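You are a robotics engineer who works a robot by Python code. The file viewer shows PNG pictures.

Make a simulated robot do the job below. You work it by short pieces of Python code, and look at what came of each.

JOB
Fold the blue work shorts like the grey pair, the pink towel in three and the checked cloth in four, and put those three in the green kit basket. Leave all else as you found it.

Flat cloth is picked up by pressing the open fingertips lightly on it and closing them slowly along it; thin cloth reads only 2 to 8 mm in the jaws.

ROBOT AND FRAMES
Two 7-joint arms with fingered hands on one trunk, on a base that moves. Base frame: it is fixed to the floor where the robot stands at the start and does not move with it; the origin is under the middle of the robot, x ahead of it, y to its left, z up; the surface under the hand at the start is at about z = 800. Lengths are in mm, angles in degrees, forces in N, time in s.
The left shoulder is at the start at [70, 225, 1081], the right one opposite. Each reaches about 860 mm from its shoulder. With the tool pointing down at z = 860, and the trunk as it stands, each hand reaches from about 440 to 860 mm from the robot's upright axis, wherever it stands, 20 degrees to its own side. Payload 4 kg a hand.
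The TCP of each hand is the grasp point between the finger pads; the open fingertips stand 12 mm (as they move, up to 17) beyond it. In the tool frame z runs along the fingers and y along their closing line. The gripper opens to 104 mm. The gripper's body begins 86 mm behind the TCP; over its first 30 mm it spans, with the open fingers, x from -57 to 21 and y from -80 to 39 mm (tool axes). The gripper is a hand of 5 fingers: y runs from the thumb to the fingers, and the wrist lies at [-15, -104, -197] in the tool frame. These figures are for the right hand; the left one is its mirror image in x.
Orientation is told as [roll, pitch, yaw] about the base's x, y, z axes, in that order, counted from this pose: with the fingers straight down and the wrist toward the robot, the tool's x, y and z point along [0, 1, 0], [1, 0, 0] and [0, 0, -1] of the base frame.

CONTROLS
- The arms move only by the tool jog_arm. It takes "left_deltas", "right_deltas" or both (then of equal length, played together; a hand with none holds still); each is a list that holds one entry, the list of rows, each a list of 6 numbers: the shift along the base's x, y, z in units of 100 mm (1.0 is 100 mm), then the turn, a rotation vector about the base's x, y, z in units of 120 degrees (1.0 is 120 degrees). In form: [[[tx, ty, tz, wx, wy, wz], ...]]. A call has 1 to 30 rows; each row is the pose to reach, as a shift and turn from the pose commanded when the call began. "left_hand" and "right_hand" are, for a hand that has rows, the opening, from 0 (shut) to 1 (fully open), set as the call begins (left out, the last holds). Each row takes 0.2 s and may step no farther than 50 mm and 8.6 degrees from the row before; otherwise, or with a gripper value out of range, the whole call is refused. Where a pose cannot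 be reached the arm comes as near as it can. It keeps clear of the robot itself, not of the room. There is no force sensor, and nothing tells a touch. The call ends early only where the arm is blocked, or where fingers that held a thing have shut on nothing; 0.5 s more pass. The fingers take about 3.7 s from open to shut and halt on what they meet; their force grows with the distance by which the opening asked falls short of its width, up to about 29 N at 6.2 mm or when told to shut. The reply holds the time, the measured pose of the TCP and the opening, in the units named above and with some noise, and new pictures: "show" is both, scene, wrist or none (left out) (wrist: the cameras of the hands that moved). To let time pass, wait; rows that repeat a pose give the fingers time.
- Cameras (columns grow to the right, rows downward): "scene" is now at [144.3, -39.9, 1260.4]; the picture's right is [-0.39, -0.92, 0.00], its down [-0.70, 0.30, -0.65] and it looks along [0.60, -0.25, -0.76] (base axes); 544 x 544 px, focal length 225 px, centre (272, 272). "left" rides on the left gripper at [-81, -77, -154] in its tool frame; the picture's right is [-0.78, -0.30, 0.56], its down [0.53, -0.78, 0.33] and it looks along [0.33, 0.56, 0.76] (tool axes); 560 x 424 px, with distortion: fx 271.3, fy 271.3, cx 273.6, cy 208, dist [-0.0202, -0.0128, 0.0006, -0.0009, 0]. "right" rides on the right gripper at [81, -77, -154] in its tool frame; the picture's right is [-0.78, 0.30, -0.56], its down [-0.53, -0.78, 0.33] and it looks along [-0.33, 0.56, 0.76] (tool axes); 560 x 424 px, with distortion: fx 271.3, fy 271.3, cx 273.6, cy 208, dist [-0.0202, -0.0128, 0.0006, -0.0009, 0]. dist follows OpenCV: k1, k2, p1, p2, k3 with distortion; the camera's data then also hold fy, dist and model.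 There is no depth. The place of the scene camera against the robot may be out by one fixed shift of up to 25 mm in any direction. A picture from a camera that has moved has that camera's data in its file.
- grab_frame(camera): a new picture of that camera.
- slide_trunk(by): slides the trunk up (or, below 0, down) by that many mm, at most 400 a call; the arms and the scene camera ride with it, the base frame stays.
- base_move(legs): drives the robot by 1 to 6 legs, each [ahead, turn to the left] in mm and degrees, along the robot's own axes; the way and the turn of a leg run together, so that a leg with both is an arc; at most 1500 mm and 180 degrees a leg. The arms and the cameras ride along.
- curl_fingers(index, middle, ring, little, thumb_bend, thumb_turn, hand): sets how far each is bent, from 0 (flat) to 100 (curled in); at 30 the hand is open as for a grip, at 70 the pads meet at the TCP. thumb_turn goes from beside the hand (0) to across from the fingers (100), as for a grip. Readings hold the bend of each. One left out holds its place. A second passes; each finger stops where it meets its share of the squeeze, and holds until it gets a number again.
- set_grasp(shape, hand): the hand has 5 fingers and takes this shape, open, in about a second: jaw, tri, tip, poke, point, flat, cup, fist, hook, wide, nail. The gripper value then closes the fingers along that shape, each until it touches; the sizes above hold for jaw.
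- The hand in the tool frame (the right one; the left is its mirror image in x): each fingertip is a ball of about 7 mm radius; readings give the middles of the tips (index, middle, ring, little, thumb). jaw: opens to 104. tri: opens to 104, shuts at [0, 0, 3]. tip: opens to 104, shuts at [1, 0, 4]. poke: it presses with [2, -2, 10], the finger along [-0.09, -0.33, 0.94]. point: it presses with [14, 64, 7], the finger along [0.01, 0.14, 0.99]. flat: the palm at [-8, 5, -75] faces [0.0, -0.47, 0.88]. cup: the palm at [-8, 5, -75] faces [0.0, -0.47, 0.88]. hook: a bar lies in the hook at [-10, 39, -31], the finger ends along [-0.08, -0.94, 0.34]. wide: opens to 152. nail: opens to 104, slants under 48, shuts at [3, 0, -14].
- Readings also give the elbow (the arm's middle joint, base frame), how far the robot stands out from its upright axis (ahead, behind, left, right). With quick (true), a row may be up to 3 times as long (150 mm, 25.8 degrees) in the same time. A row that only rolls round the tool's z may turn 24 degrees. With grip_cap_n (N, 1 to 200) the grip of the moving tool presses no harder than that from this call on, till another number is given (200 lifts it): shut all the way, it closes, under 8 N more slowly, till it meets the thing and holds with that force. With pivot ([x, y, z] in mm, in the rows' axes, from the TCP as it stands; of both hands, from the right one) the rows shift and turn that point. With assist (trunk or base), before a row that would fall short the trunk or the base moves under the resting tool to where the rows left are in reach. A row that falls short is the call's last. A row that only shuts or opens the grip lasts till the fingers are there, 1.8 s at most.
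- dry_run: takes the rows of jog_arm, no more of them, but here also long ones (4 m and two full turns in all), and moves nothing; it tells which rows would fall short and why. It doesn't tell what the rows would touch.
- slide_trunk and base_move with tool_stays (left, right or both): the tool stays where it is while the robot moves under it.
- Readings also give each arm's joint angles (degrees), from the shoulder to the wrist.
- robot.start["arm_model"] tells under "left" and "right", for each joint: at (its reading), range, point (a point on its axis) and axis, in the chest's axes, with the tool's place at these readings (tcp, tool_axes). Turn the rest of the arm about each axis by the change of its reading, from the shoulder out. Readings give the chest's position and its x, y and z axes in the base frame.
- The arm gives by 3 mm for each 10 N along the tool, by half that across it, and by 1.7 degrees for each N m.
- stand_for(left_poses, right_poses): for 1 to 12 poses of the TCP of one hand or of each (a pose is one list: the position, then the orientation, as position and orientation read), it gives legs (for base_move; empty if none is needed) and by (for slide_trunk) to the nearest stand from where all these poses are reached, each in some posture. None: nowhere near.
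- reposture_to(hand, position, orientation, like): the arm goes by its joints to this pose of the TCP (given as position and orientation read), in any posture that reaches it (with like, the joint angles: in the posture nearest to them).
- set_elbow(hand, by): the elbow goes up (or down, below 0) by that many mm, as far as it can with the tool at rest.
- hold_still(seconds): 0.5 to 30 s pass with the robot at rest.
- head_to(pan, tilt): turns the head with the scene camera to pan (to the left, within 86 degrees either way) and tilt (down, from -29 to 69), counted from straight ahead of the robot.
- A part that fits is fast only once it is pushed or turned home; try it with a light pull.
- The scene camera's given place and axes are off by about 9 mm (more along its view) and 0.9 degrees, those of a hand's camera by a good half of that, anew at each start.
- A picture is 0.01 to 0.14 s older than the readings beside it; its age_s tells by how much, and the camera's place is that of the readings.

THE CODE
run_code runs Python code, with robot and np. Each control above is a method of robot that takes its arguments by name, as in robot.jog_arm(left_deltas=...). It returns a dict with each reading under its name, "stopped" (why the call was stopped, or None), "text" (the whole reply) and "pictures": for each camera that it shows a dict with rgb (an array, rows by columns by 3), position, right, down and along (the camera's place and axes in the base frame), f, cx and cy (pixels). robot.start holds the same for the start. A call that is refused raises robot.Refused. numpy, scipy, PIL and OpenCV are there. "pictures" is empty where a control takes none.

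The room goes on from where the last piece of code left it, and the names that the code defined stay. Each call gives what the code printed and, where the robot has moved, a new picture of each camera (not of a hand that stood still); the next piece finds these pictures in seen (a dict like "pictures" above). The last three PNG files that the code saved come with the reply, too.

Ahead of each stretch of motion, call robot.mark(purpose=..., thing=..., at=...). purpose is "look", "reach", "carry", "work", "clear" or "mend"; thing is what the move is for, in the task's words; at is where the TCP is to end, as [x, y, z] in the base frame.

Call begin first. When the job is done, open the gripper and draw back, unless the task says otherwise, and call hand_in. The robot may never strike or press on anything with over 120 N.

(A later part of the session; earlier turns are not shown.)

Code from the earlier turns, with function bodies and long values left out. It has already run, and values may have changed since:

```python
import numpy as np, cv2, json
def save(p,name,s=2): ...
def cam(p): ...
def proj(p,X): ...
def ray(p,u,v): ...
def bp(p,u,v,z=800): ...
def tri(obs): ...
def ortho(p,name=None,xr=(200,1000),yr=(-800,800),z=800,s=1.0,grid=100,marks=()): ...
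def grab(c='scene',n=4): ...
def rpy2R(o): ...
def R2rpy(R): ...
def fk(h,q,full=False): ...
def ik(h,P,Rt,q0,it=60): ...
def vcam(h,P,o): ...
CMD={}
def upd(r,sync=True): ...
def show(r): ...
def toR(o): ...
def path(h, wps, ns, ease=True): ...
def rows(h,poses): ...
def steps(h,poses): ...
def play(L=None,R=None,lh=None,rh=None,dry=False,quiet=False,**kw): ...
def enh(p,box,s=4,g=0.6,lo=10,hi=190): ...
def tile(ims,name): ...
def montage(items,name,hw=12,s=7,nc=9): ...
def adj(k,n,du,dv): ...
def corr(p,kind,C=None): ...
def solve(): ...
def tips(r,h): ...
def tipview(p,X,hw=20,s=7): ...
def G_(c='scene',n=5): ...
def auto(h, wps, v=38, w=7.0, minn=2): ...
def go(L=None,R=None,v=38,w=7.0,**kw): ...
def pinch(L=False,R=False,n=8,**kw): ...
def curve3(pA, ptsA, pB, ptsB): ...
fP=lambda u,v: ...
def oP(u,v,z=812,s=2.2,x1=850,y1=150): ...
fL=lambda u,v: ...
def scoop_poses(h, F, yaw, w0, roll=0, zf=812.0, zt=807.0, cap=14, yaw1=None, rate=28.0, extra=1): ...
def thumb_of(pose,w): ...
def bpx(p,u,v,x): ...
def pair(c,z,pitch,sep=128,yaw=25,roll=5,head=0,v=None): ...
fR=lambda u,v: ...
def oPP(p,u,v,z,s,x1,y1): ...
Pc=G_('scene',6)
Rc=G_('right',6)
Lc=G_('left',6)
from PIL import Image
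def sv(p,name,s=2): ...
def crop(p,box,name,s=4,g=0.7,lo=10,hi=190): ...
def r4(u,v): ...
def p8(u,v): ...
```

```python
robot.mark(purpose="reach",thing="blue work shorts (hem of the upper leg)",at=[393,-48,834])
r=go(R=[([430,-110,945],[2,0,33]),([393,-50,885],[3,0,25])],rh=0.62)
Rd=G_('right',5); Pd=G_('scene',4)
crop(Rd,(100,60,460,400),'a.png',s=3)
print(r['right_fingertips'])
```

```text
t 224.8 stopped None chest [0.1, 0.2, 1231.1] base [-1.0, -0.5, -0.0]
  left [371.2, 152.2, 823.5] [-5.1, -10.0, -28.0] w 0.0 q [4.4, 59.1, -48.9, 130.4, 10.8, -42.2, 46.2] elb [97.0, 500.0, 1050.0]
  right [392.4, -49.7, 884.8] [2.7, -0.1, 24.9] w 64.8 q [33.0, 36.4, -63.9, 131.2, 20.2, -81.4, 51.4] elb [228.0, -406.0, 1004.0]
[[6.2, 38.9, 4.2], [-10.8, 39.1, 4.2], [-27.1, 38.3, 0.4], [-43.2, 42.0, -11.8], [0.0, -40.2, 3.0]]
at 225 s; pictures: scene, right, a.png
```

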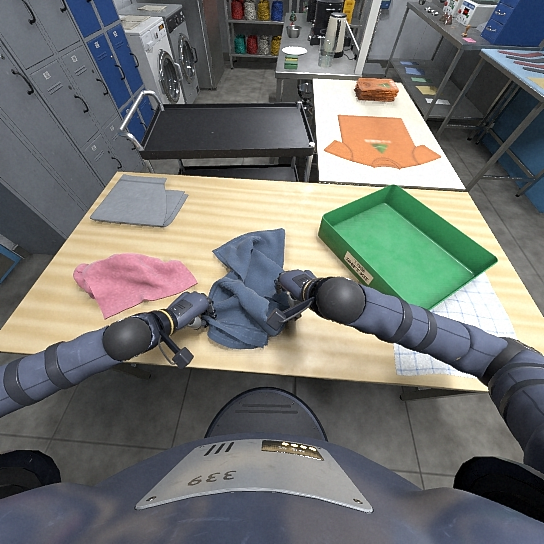

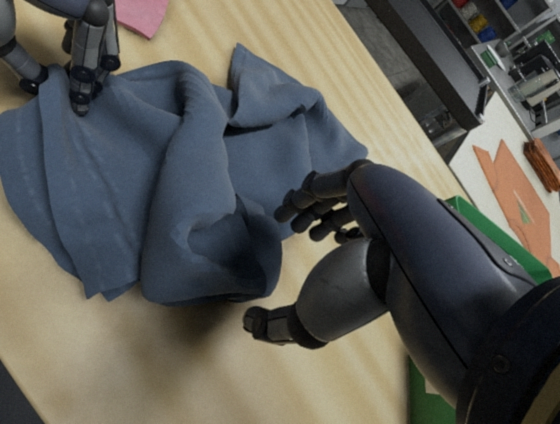

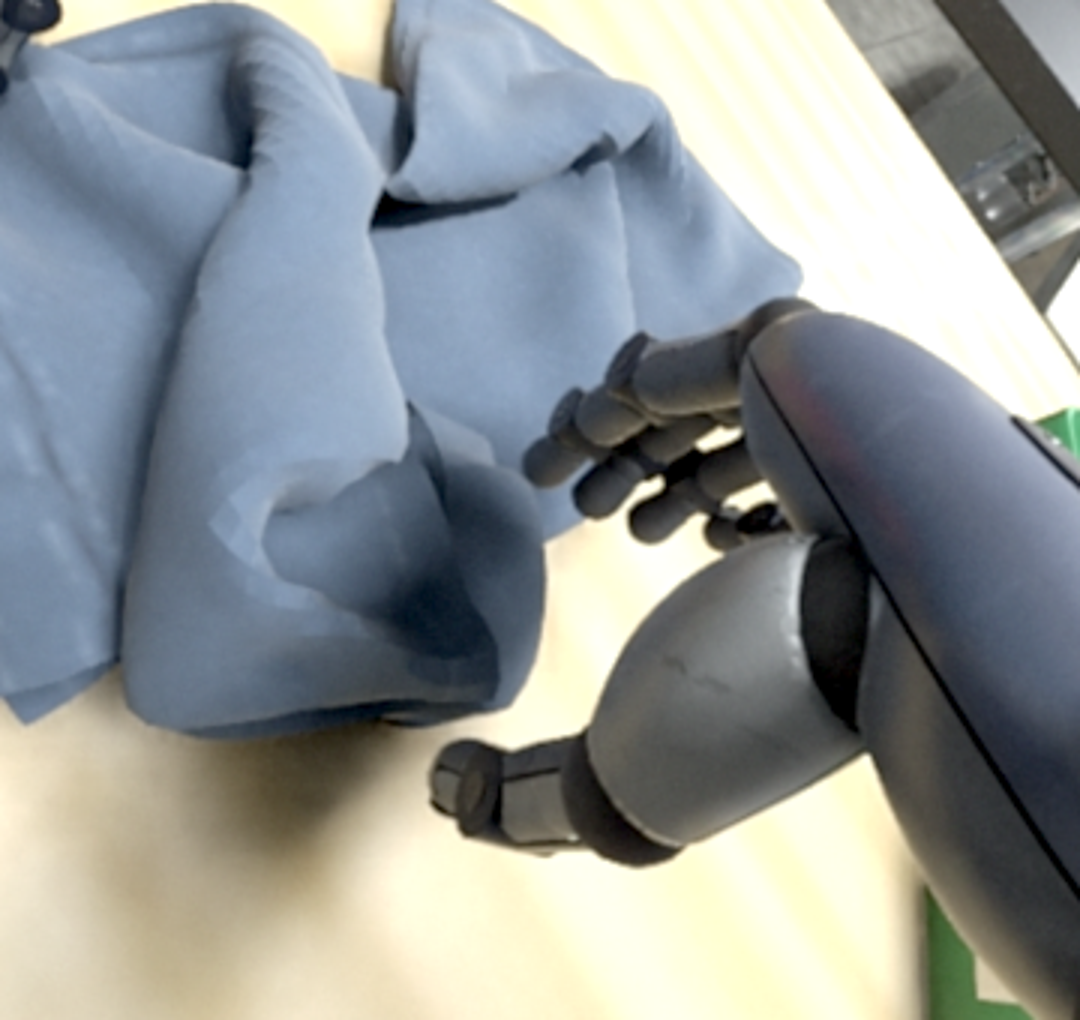

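```python
r=go(R=[([391,-46,836],[3,0,25],25)],quiet=True)
r=pinch(R=True,n=10)
Re=G_('right',4)
crop(Re,(100,60,460,400),'a.png',s=3)
```

```text
t 230.2 stopped None chest [0.1, 0.1, 1231.1] base [-1.0, -0.5, -0.0]
  left [371.2, 152.1, 823.4] [-5.1, -10.0, -28.0] w 0.0 q [4.4, 59.1, -48.9, 130.4, 10.8, -42.2, 46.2] elb [97.0, 500.0, 1050.0]
  right [390.6, -46.2, 836.2] [2.7, -0.1, 25.0] w 0.0 q [29.1, 36.4, -67.3, 125.7, 14.4, -74.1, 51.9] elb [211.0, -406.0, 993.0]
right [[6.3, 3.8, 4.1], [-11.1, -1.8, 2.7], [-27.0, -1.3, 0.0], [-42.8, 1.0, -12.2], [0.1, -7.9, 3.0]]
at 230 s; pictures: scene, right, a.png
```

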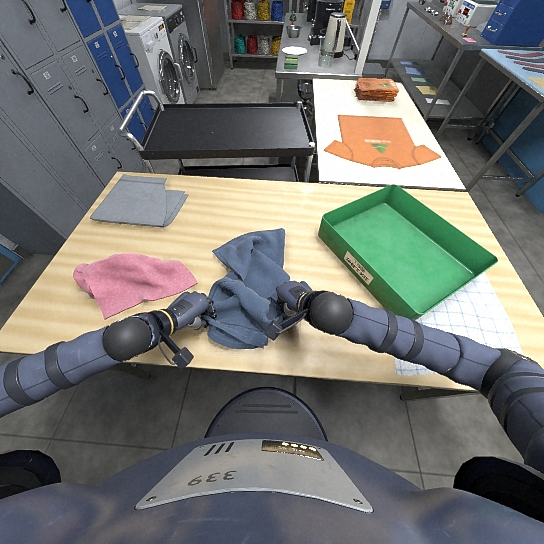

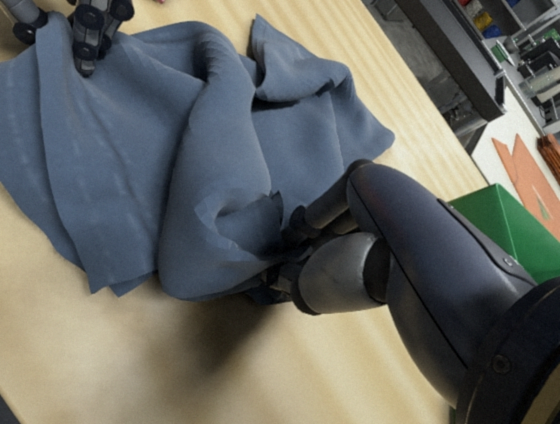

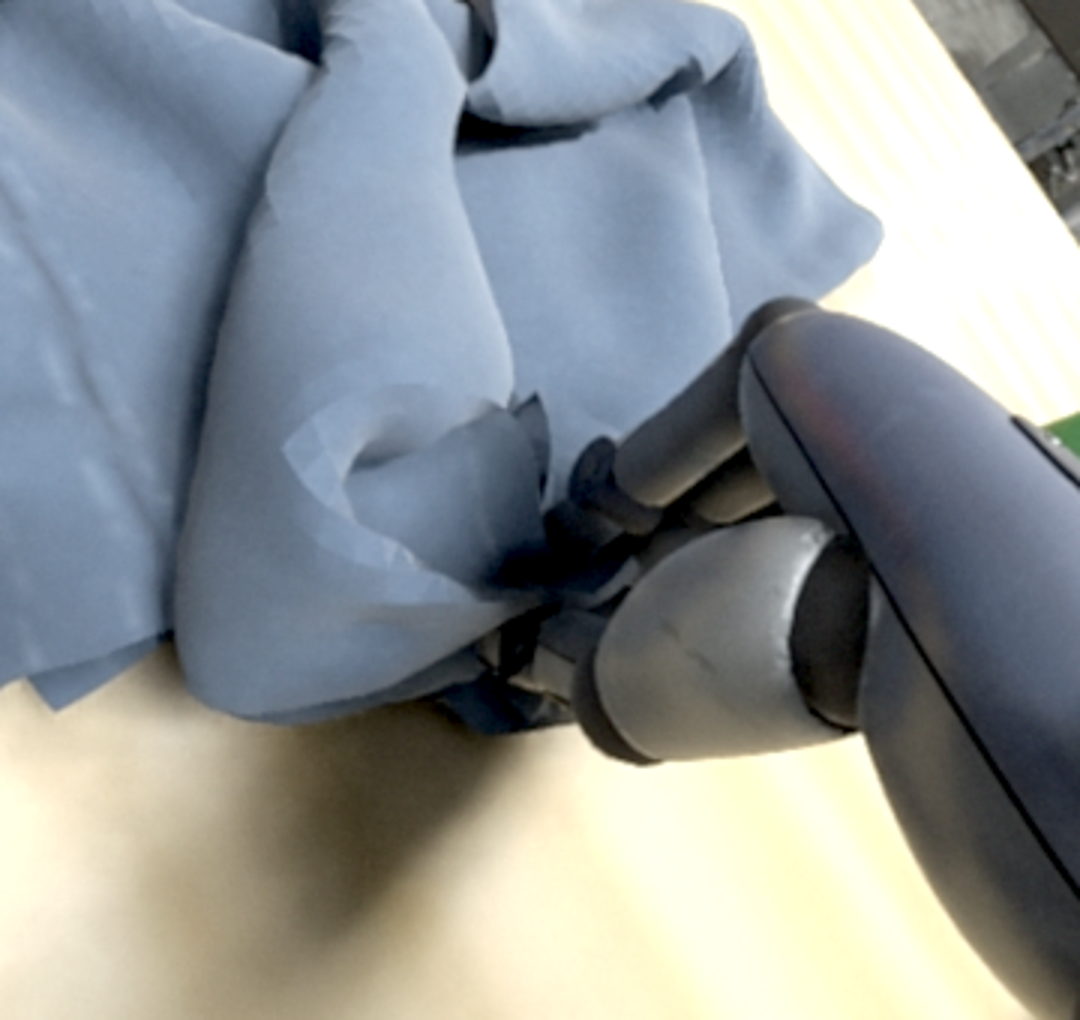

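```python
robot.mark(purpose="work",thing="blue work shorts (draw the upper leg out)",at=[520,-20,1090])
r=go(R=[([420,-45,930],[3,-5,25]),([520,-20,1090],[3,-25,25])],v=32)
print(r['right_fingertips'])
Pe=G_('scene',5);Re=G_('right',4);Le=G_('left',4)
crop(Pe,(170,190,370,370),'a.png',s=5); sv(Re,'b.png'); sv(Le,'c.png')
```

```text
t 232.5 stopped None chest [0.3, 0.1, 1230.9] base [-1.0, -0.5, -0.0]
  left [371.4, 152.1, 823.3] [-5.1, -10.0, -28.0] w 0.0 q [4.4, 59.1, -48.8, 130.4, 10.8, -42.3, 46.2] elb [97.0, 501.0, 1050.0]
  right [520.2, -20.1, 1090.1] [3.0, -25.2, 25.1] w 0.0 q [52.8, 30.5, -50.9, 127.8, 26.4, -78.4, 47.3] elb [310.0, -379.0, 1064.0]
[[6.3, 3.8, 4.1], [-11.1, -1.8, 2.7], [-27.0, -1.3, 0.0], [-42.8, 1.0, -12.2], [1.4, -7.7, 3.6]]
at 233 s; pictures: scene, right, a.png, b.png, c.png
```

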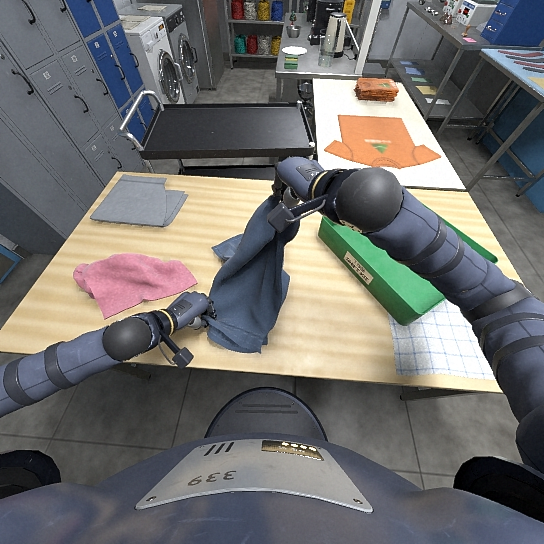

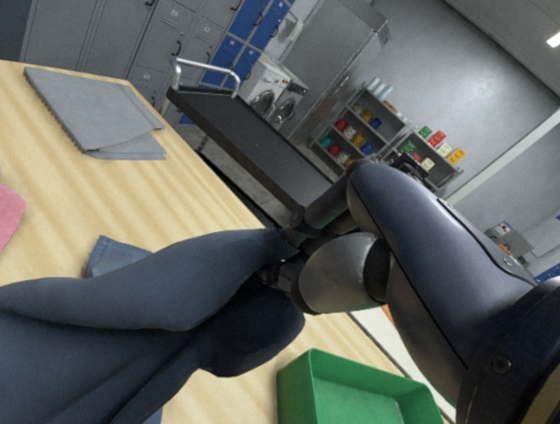

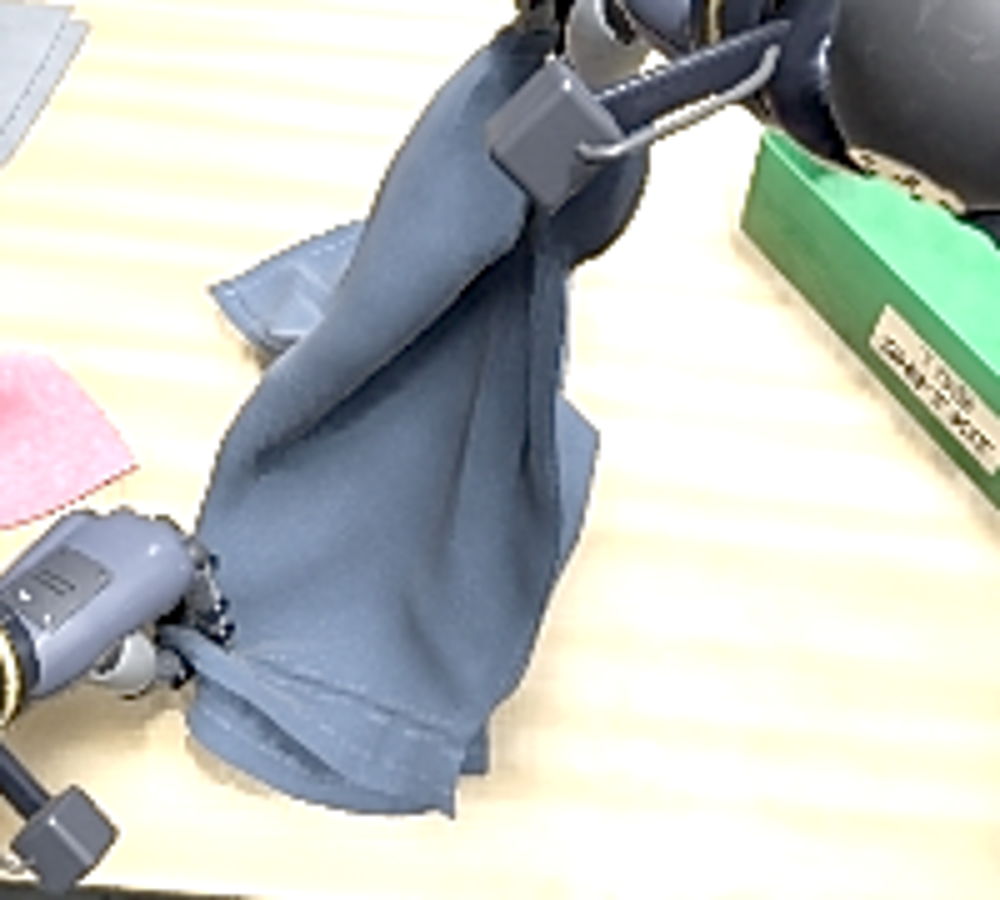

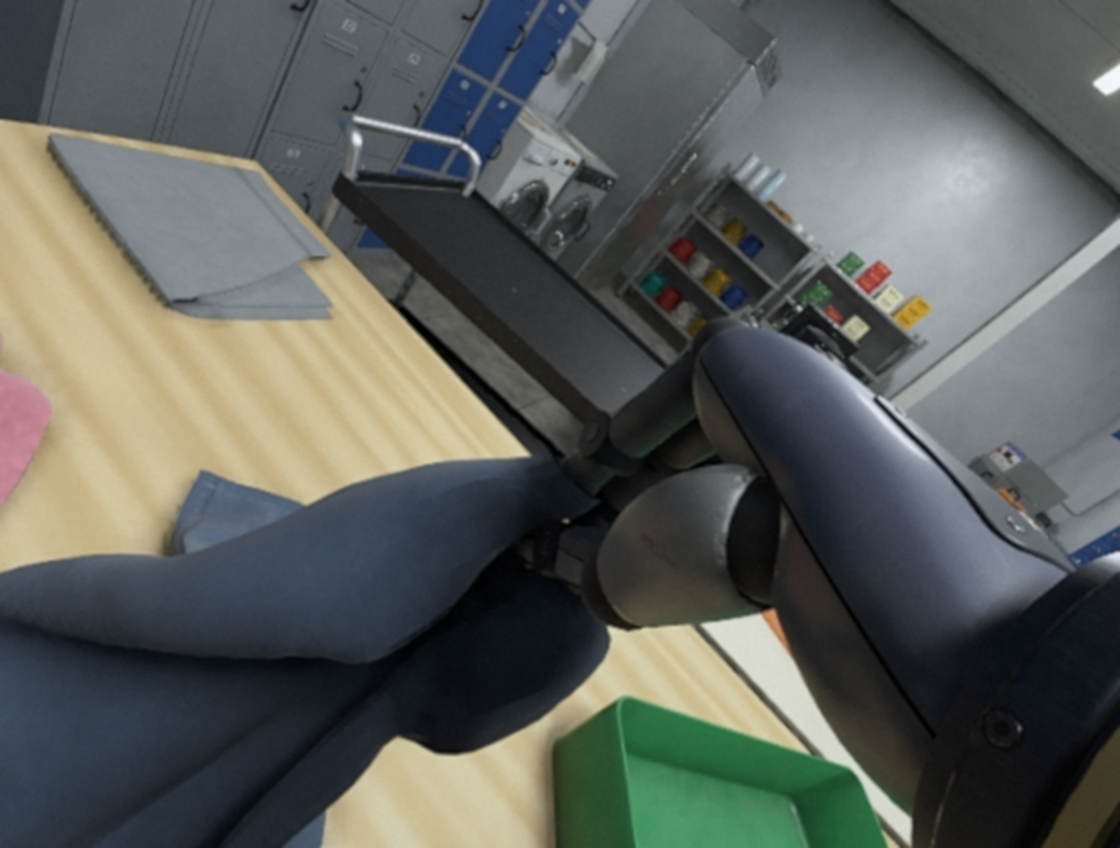

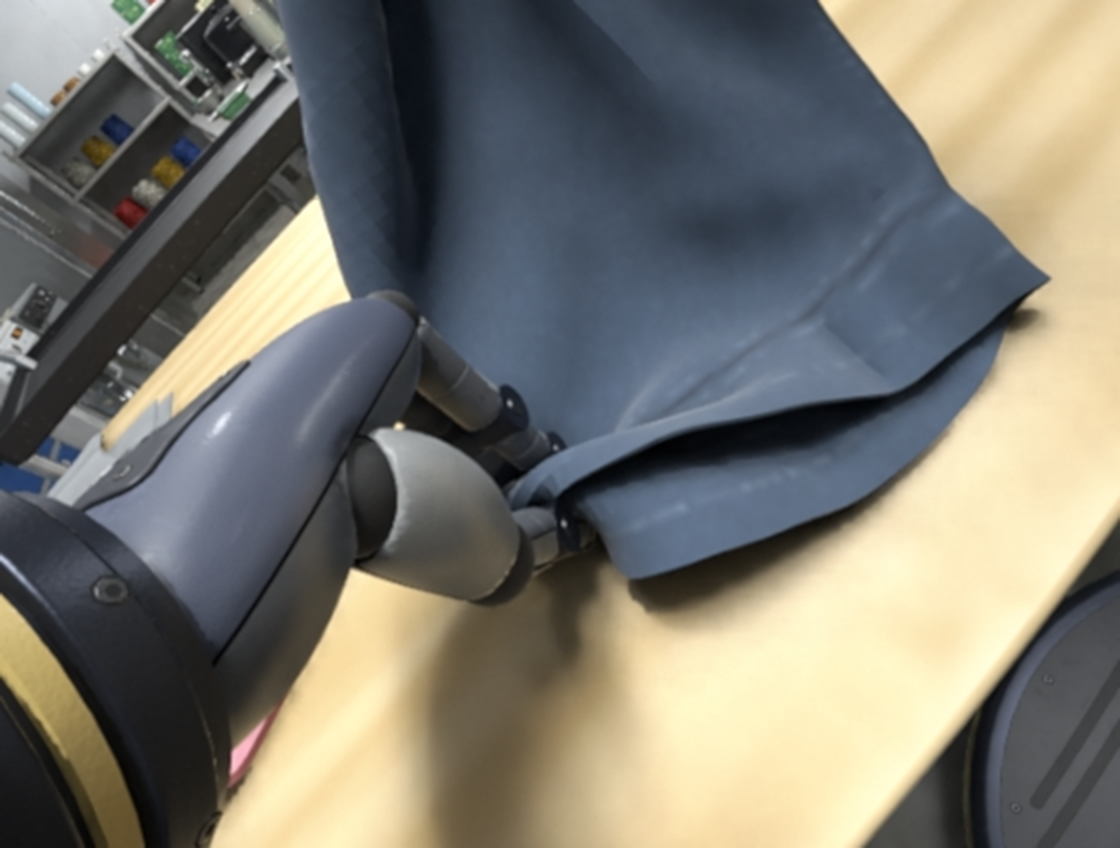

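```python
P=go(R=[([590,0,1100],[3,-15,95])],plan=True)
play(R=P['right'],dry=True)
```

```text
R steps [8.  7.7]
every row is in reach
right fingertips at the last pose, as now bent (base frame): [[583.0, 4.0, 1097.0], [602.0, 1.0, 1096.0], [617.0, 2.0, 1098.0], [633.0, 2.0, 1110.0], [589.0, -7.0, 1095.0]]
at 233 s; pictures: scene
```

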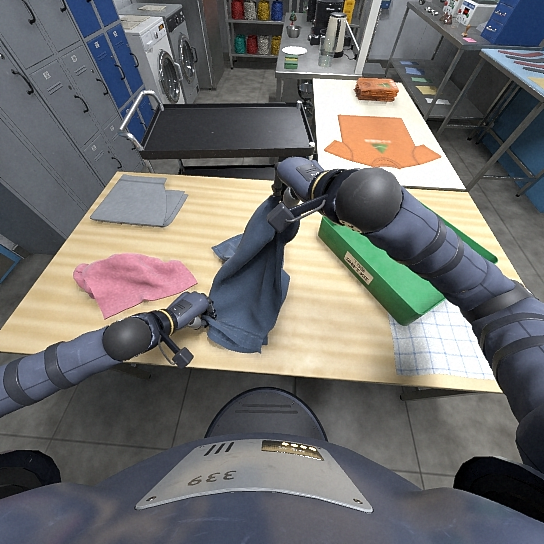

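```python
robot.mark(purpose="work",thing="blue work shorts (stretch the upper leg)",at=[590,0,1100])
r=play(R=P['right'])
print(r['right_fingertips'])
Pf=G_('scene',5);Rf=G_('right',6);Lf=G_('left',4)
crop(Pf,(170,170,370,370),'a.png',s=5); crop(Rf,(0,100,400,424),'b.png',s=3,g=0.55,hi=170)
```

```text
t 235.8 stopped None chest [0.4, 0.5, 1230.9] base [-1.0, -0.5, -0.0]
  left [371.7, 152.1, 823.8] [-5.1, -10.1, -28.0] w 0.0 q [4.4, 59.1, -48.8, 130.5, 10.7, -42.3, 46.2] elb [97.0, 500.0, 1050.0]
  right [589.7, 0.4, 1099.1] [3.2, -15.2, 94.9] w 0.0 q [73.4, 16.3, -49.4, 64.0, 102.8, -84.4, -51.8] elb [381.0, -303.0, 1152.0]
[[7.4, 4.8, 4.9], [-11.3, 0.3, 3.7], [-27.0, -1.3, 0.0], [-42.8, 1.0, -12.2], [0.0, -6.7, 3.8]]
at 236 s; pictures: scene, right, a.png, b.png
```

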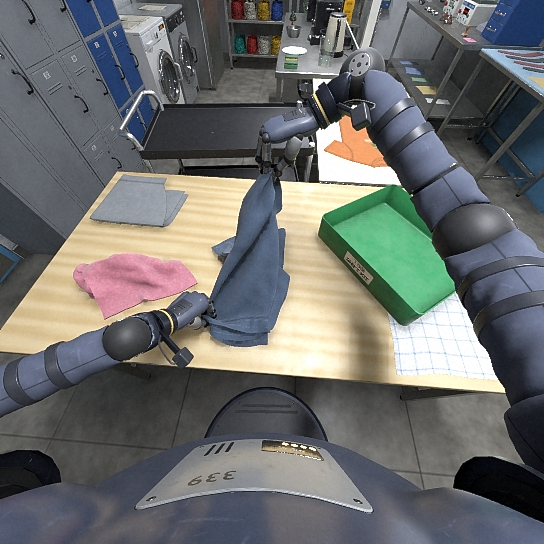

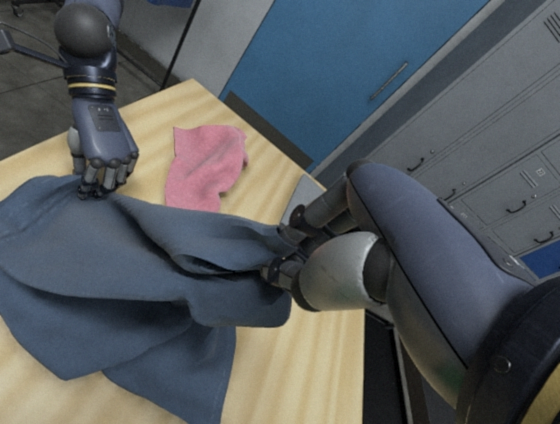

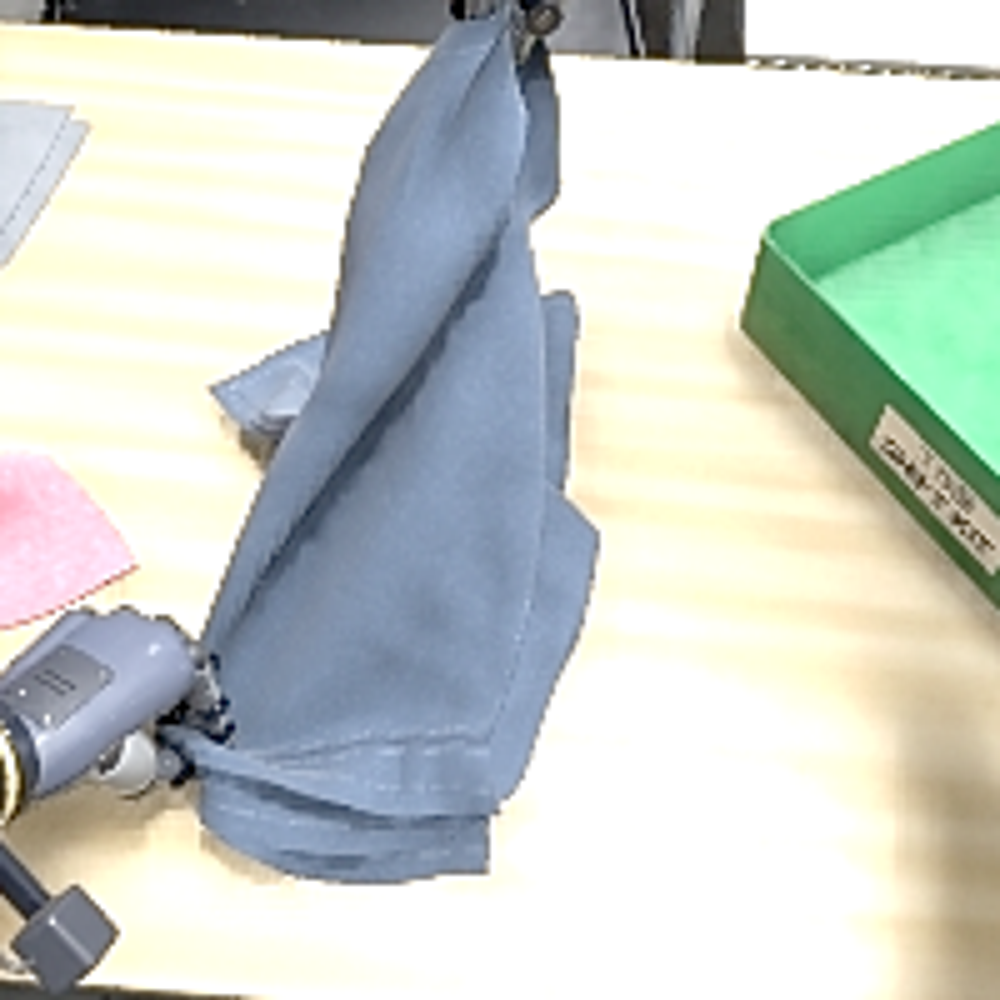

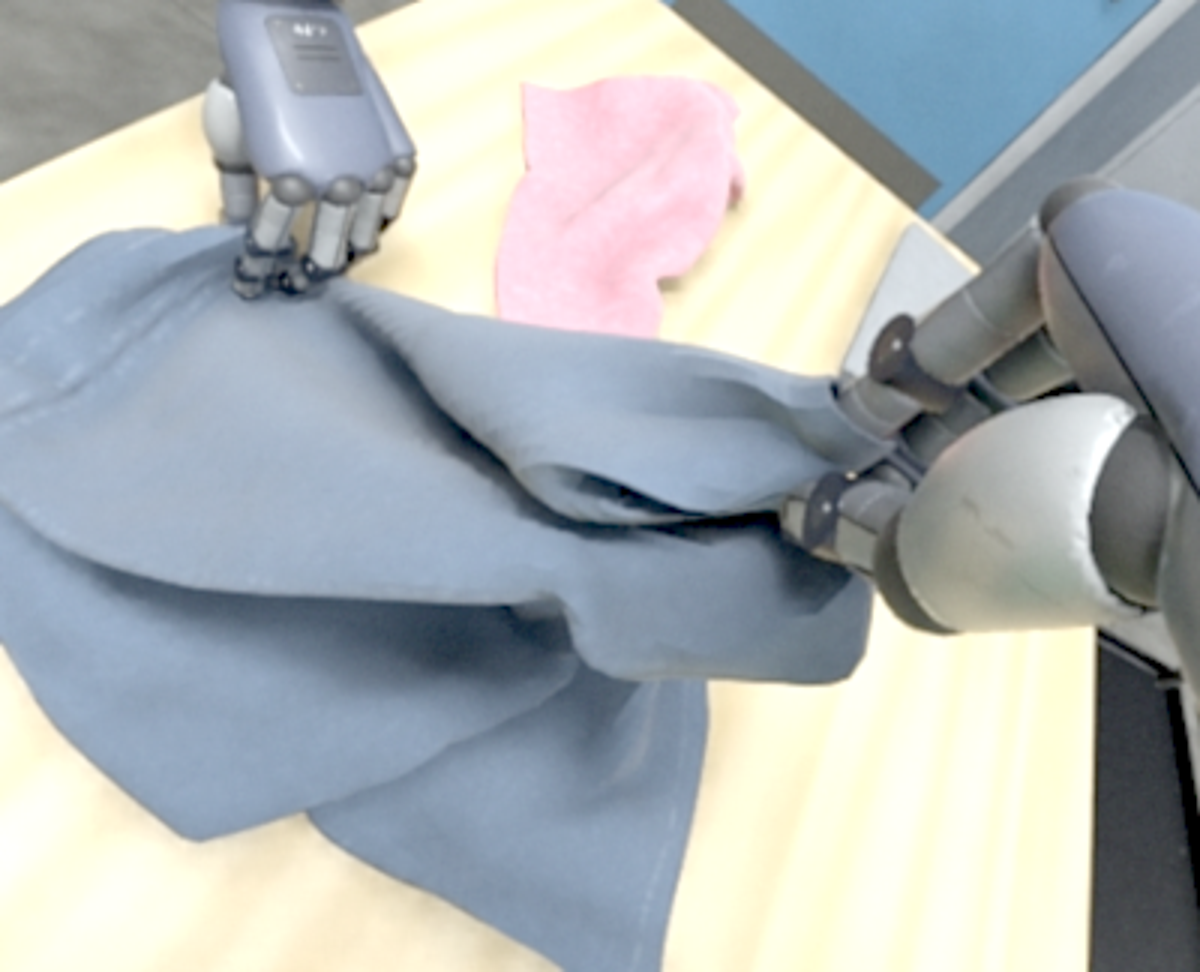

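```python
def rf(u,v): return (Rf,u/3-0.33,100+v/3-0.33)
def pf(u,v): return (Pf,170+u/5-0.4,170+v/5-0.4)
for n,a,b in [('kink',(560,600),(530,225)),('bulge low',(610,675),(557,195)),('bulge top',(855,665),(552,50)),('low knee',(200,840),(598,535))]:
    print(n,tri([rf(*a),pf(*b)]))
crop(Rf,(140,200,320,350),'a.png',s=7,g=0.8,lo=10,hi=120)
crop(Pf,(225,160,305,260),'b.png',s=10,g=0.8,lo=10,hi=150)
```

```text
kink (array([ 561.52510732,  -15.85794307, 1017.46049925]), [array([ 0.6, -0.5]), array([0.2, 0.2])])
bulge low (array([ 581.96919806,  -28.42549153, 1018.91593824]), [array([-0.2,  0.1]), array([-0.1, -0. ])])
bulge top (array([ 621.60414022,  -23.24877066, 1072.61219707]), [array([-1.4,  0.8]), array([-0.3, -0.4])])
low knee (array([517.1847348 , -64.64071828, 804.2939728 ]), [array([ 0.4, -0.4]), array([0.1, 0.1])])
at 236 s; pictures: a.png, b.png
```

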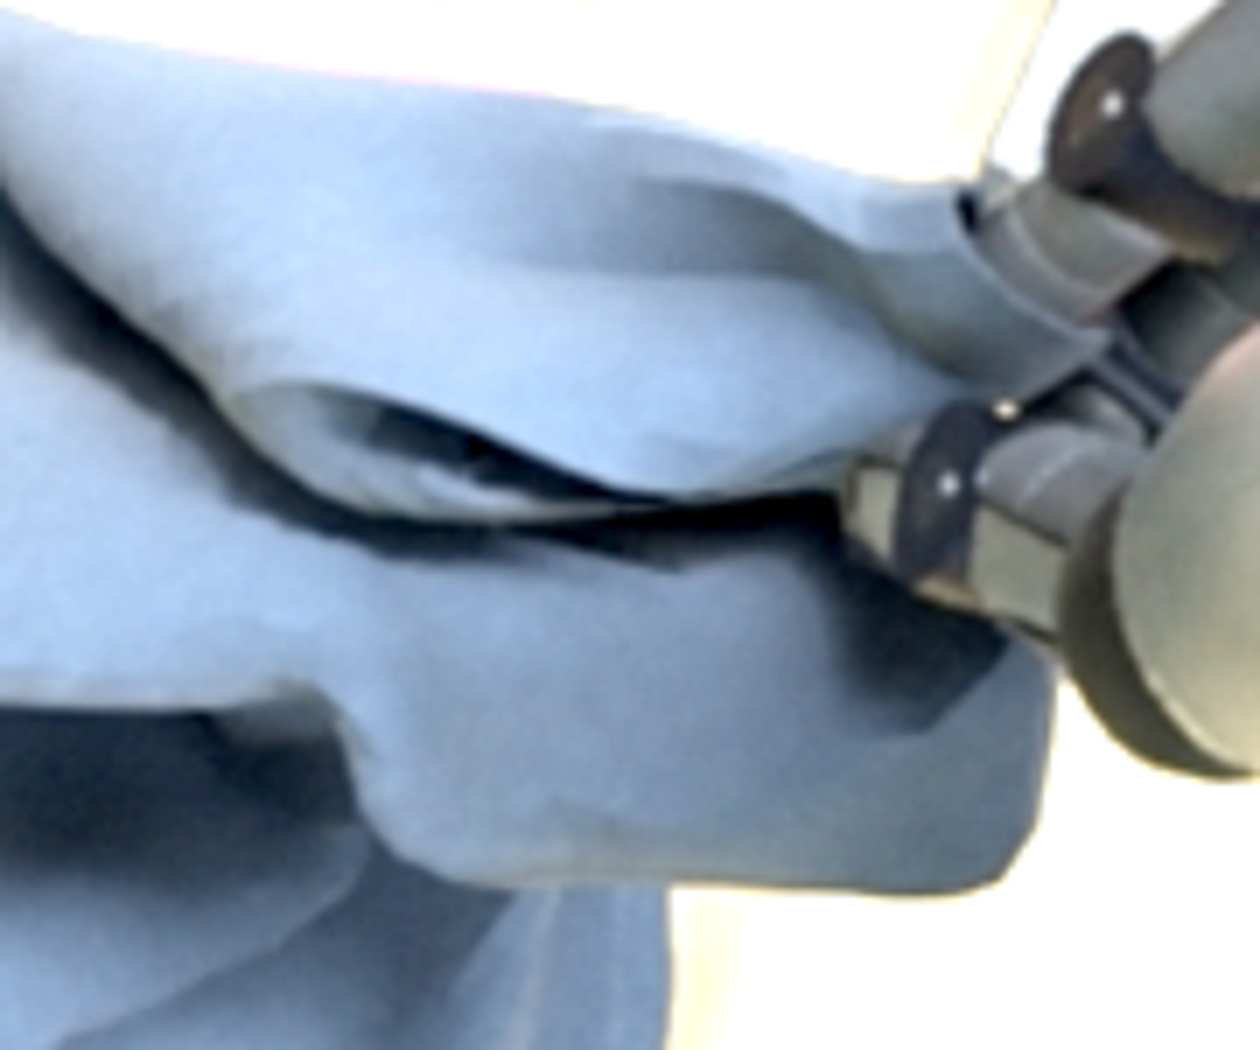

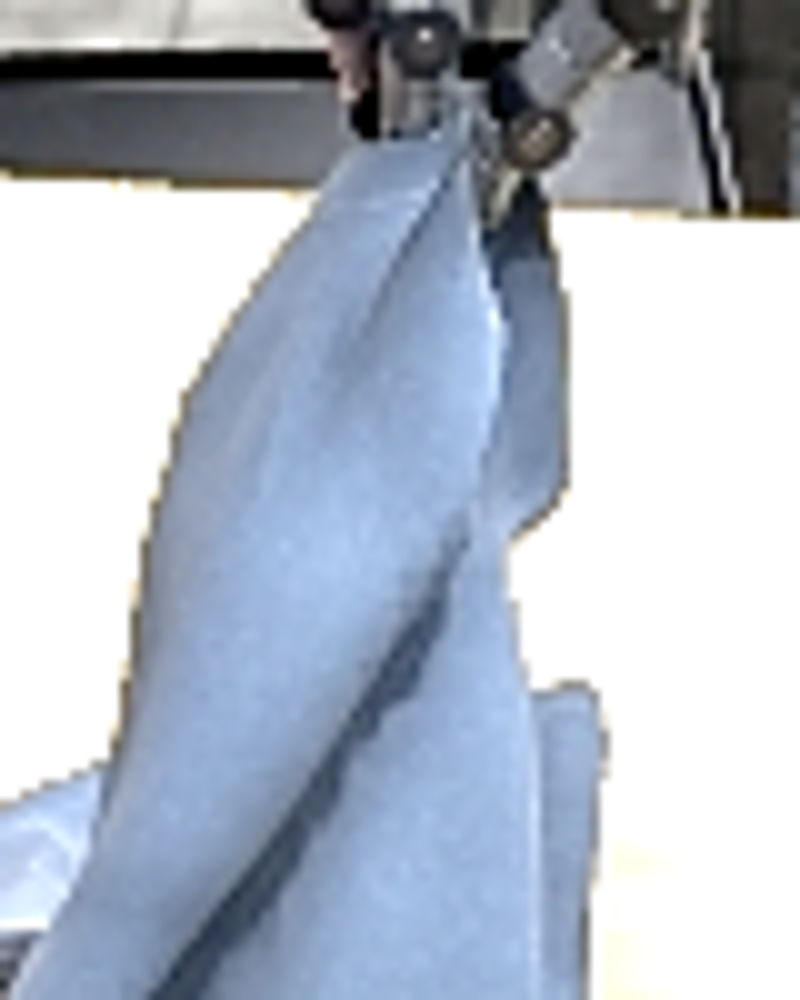

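```python
for o,P_ in [([0,-30,-75],[640,150,1030]),([0,-25,-80],[660,150,1040]),([10,-25,-80],[660,150,1040])]:
    vc=vcam('left',P_,o); print(np.round(vc['position']),[np.round(proj(vc,np.array(x))) for x in ([590,0,1100],[600,0,1040],[560,0,950])])
PL=go(L=[([365,165,880],[-5,-10,-30],22),([470,215,980],[0,-18,-52]),([650,150,1035],[0,-28,-78])],plan=True)
r=play(L=PL['left'],dry=True)
```

```text
[ 524.  269. 1126.] [array([303.,  71.]), array([330., 128.]), array([408., 174.])]
[ 556.  269. 1148.] [array([309.,  63.]), array([335., 121.]), array([410., 164.])]
[ 532.  258. 1133.] [array([299.,  50.]), array([336., 106.]), array([426., 140.])]
L steps [40.4  4.9]
every row is in reach
left fingertips at the last pose, as now bent (base frame): [[645.0, 143.0, 1033.0], [661.0, 148.0, 1032.0], [677.0, 155.0, 1035.0], [691.0, 163.0, 1047.0], [646.0, 159.0, 1027.0]]
at 237 s; pictures: scene
```

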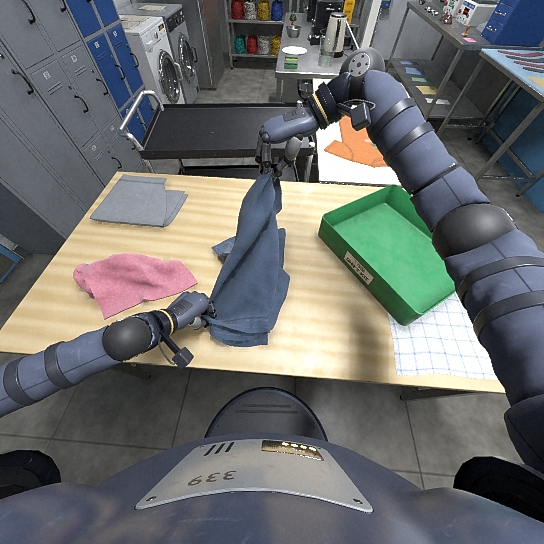

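```python
robot.mark(purpose="reach",thing="blue work shorts (hem corner of the upper leg)",at=[650,150,1035])
r=play(L=[CMD['left']]*5+PL['left'],lh=0.7)
Pg=G_('scene',5);Rg=G_('right',5);Lg=G_('left',6)
crop(Lg,(230,20,500,260),'a.png',s=4,g=0.7,hi=170); crop(Pg,(170,150,370,370),'b.png',s=5)
```

```text
t 242.2 stopped None chest [-0.1, 0.7, 1231.6] base [-1.0, -0.5, -0.0]
  left [648.7, 150.4, 1035.6] [0.0, -28.0, -78.2] w 73.4 q [62.0, 33.8, -45.4, 61.4, 114.5, -71.5, -67.5] elb [326.0, 397.0, 1112.0]
  right [589.5, 0.7, 1099.9] [3.0, -15.1, 94.8] w 0.0 q [73.4, 16.4, -49.5, 64.2, 102.6, -84.2, -51.6] elb [381.0, -303.0, 1152.0]
at 243 s; pictures: scene, left, a.png, b.png
```

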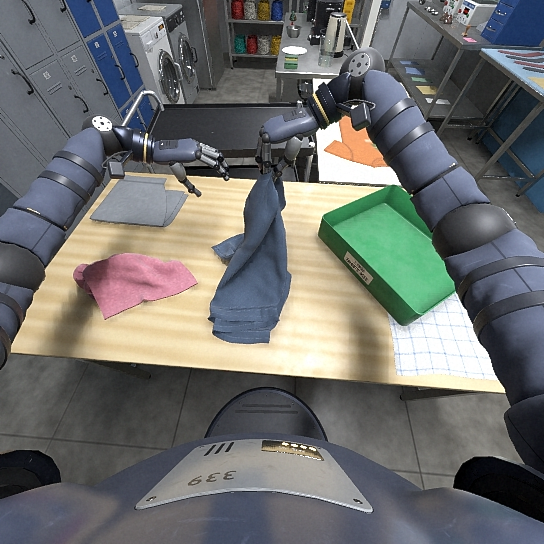

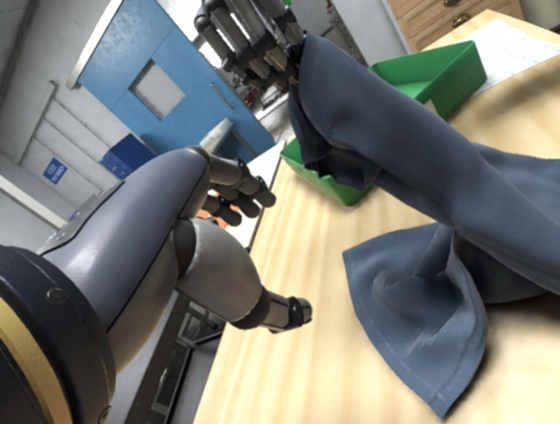

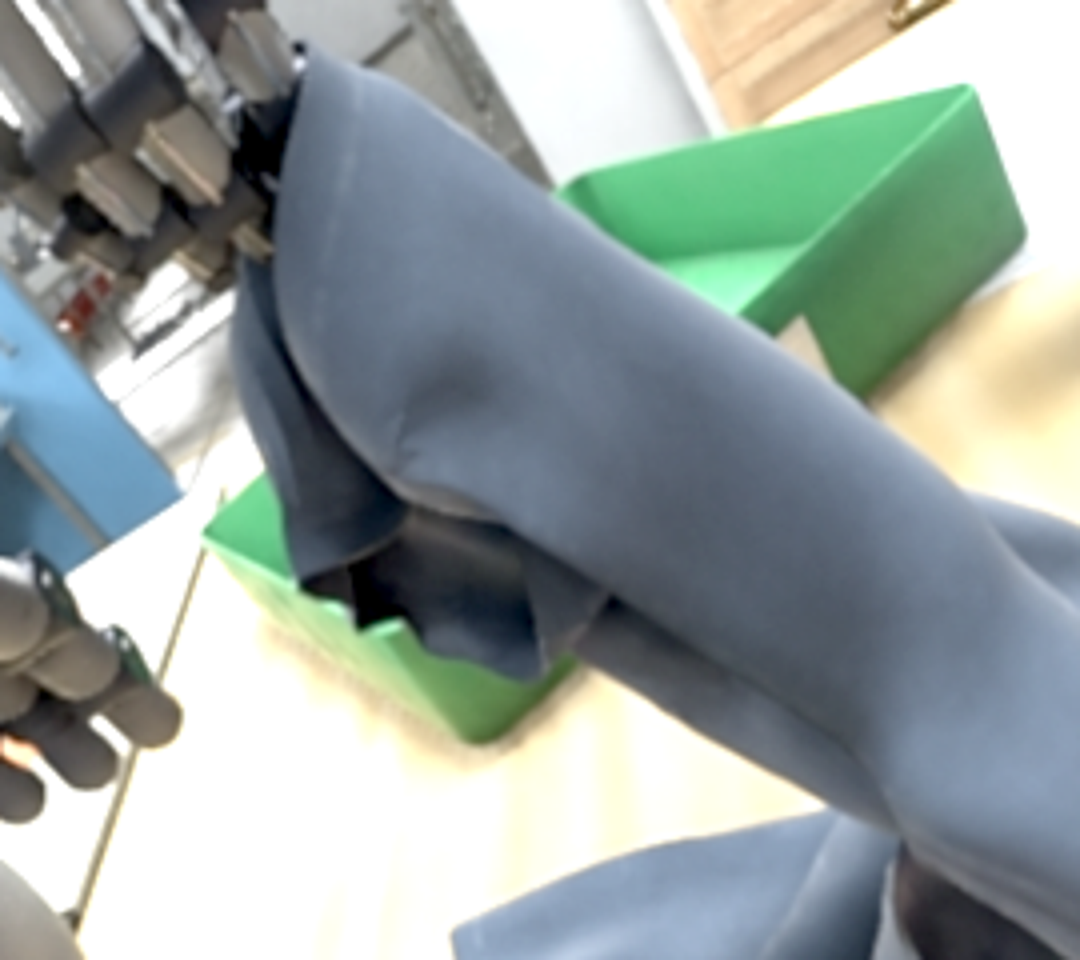

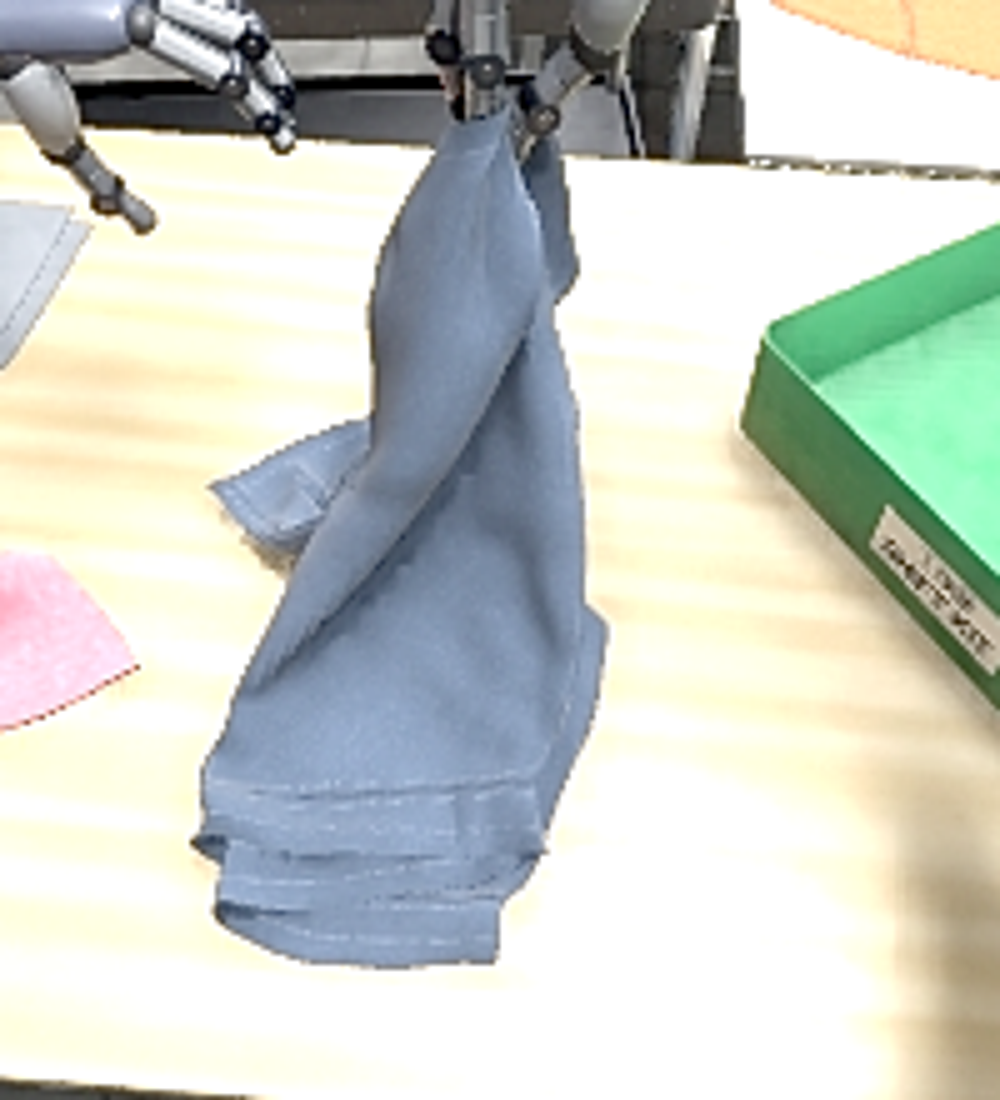

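```python
Lg=G_('left',14)
crop(Lg,(275,70,405,205),'a.png',s=8,g=0.6,lo=8,hi=110)
Rg=G_('right',10)
crop(Rg,(140,200,320,360),'b.png',s=6,g=0.7,lo=8,hi=120)
```

```text
at 243 s; pictures: a.png, b.png
```

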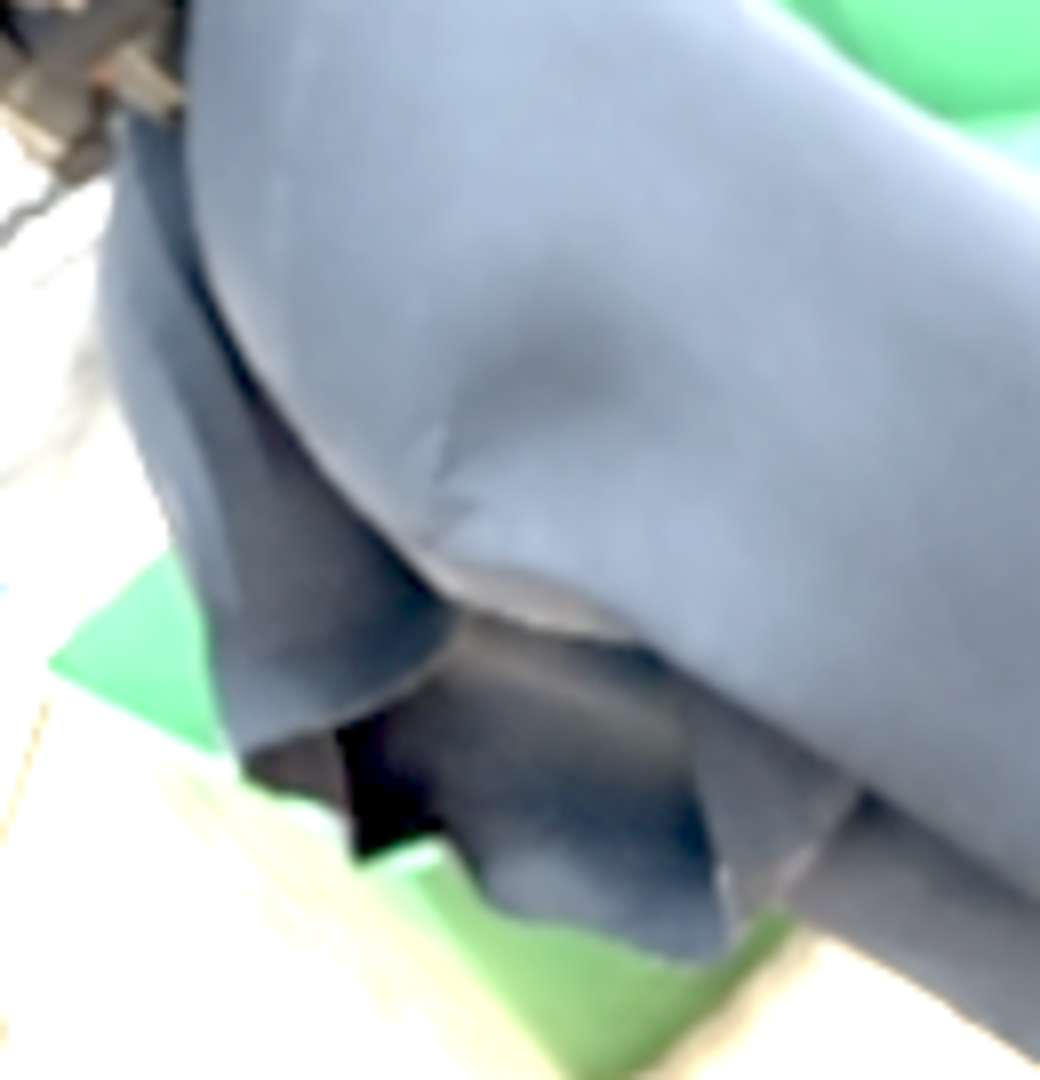

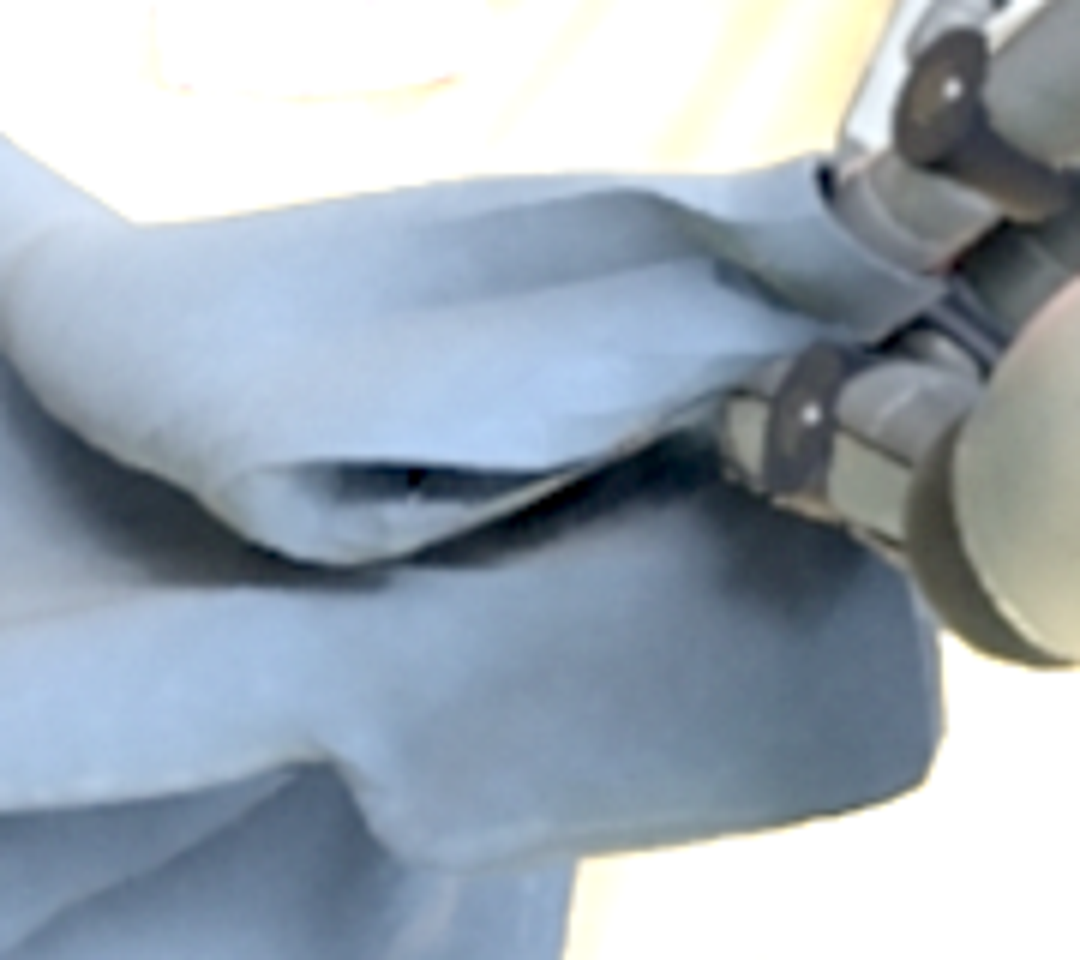

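```python
def lg(u,v): return (Lg,230+u/4-0.375,20+v/4-0.375)
def pg(u,v): return (Pg,170+u/5-0.4,150+v/5-0.4)
for n,a,b in [('inner corner',(400,480),(372,300)),('crotch',(900,840),(365,470)),('grip',(305,50),(505,115))]:
    print(n,tri([lg(*a),pg(*b)]))
ortho(Pg,'c.png',(250,800),(-200,300),810,2.0,50)
```

```text
inner corner (array([ 584.94102312,   59.68174333, 1034.20698245]), [array([20.2,  5.1]), array([ 0.8, -7.4])])
crotch (array([548.79391004,  75.0344564 , 917.02994363]), [array([-4.4, -1.6]), array([-0.7,  1.2])])
grip (array([ 574.4499802 ,   -1.71457015, 1120.54114508]), [array([-0.6, -0.2]), array([0. , 0.3])])
at 243 s; pictures: c.png
```

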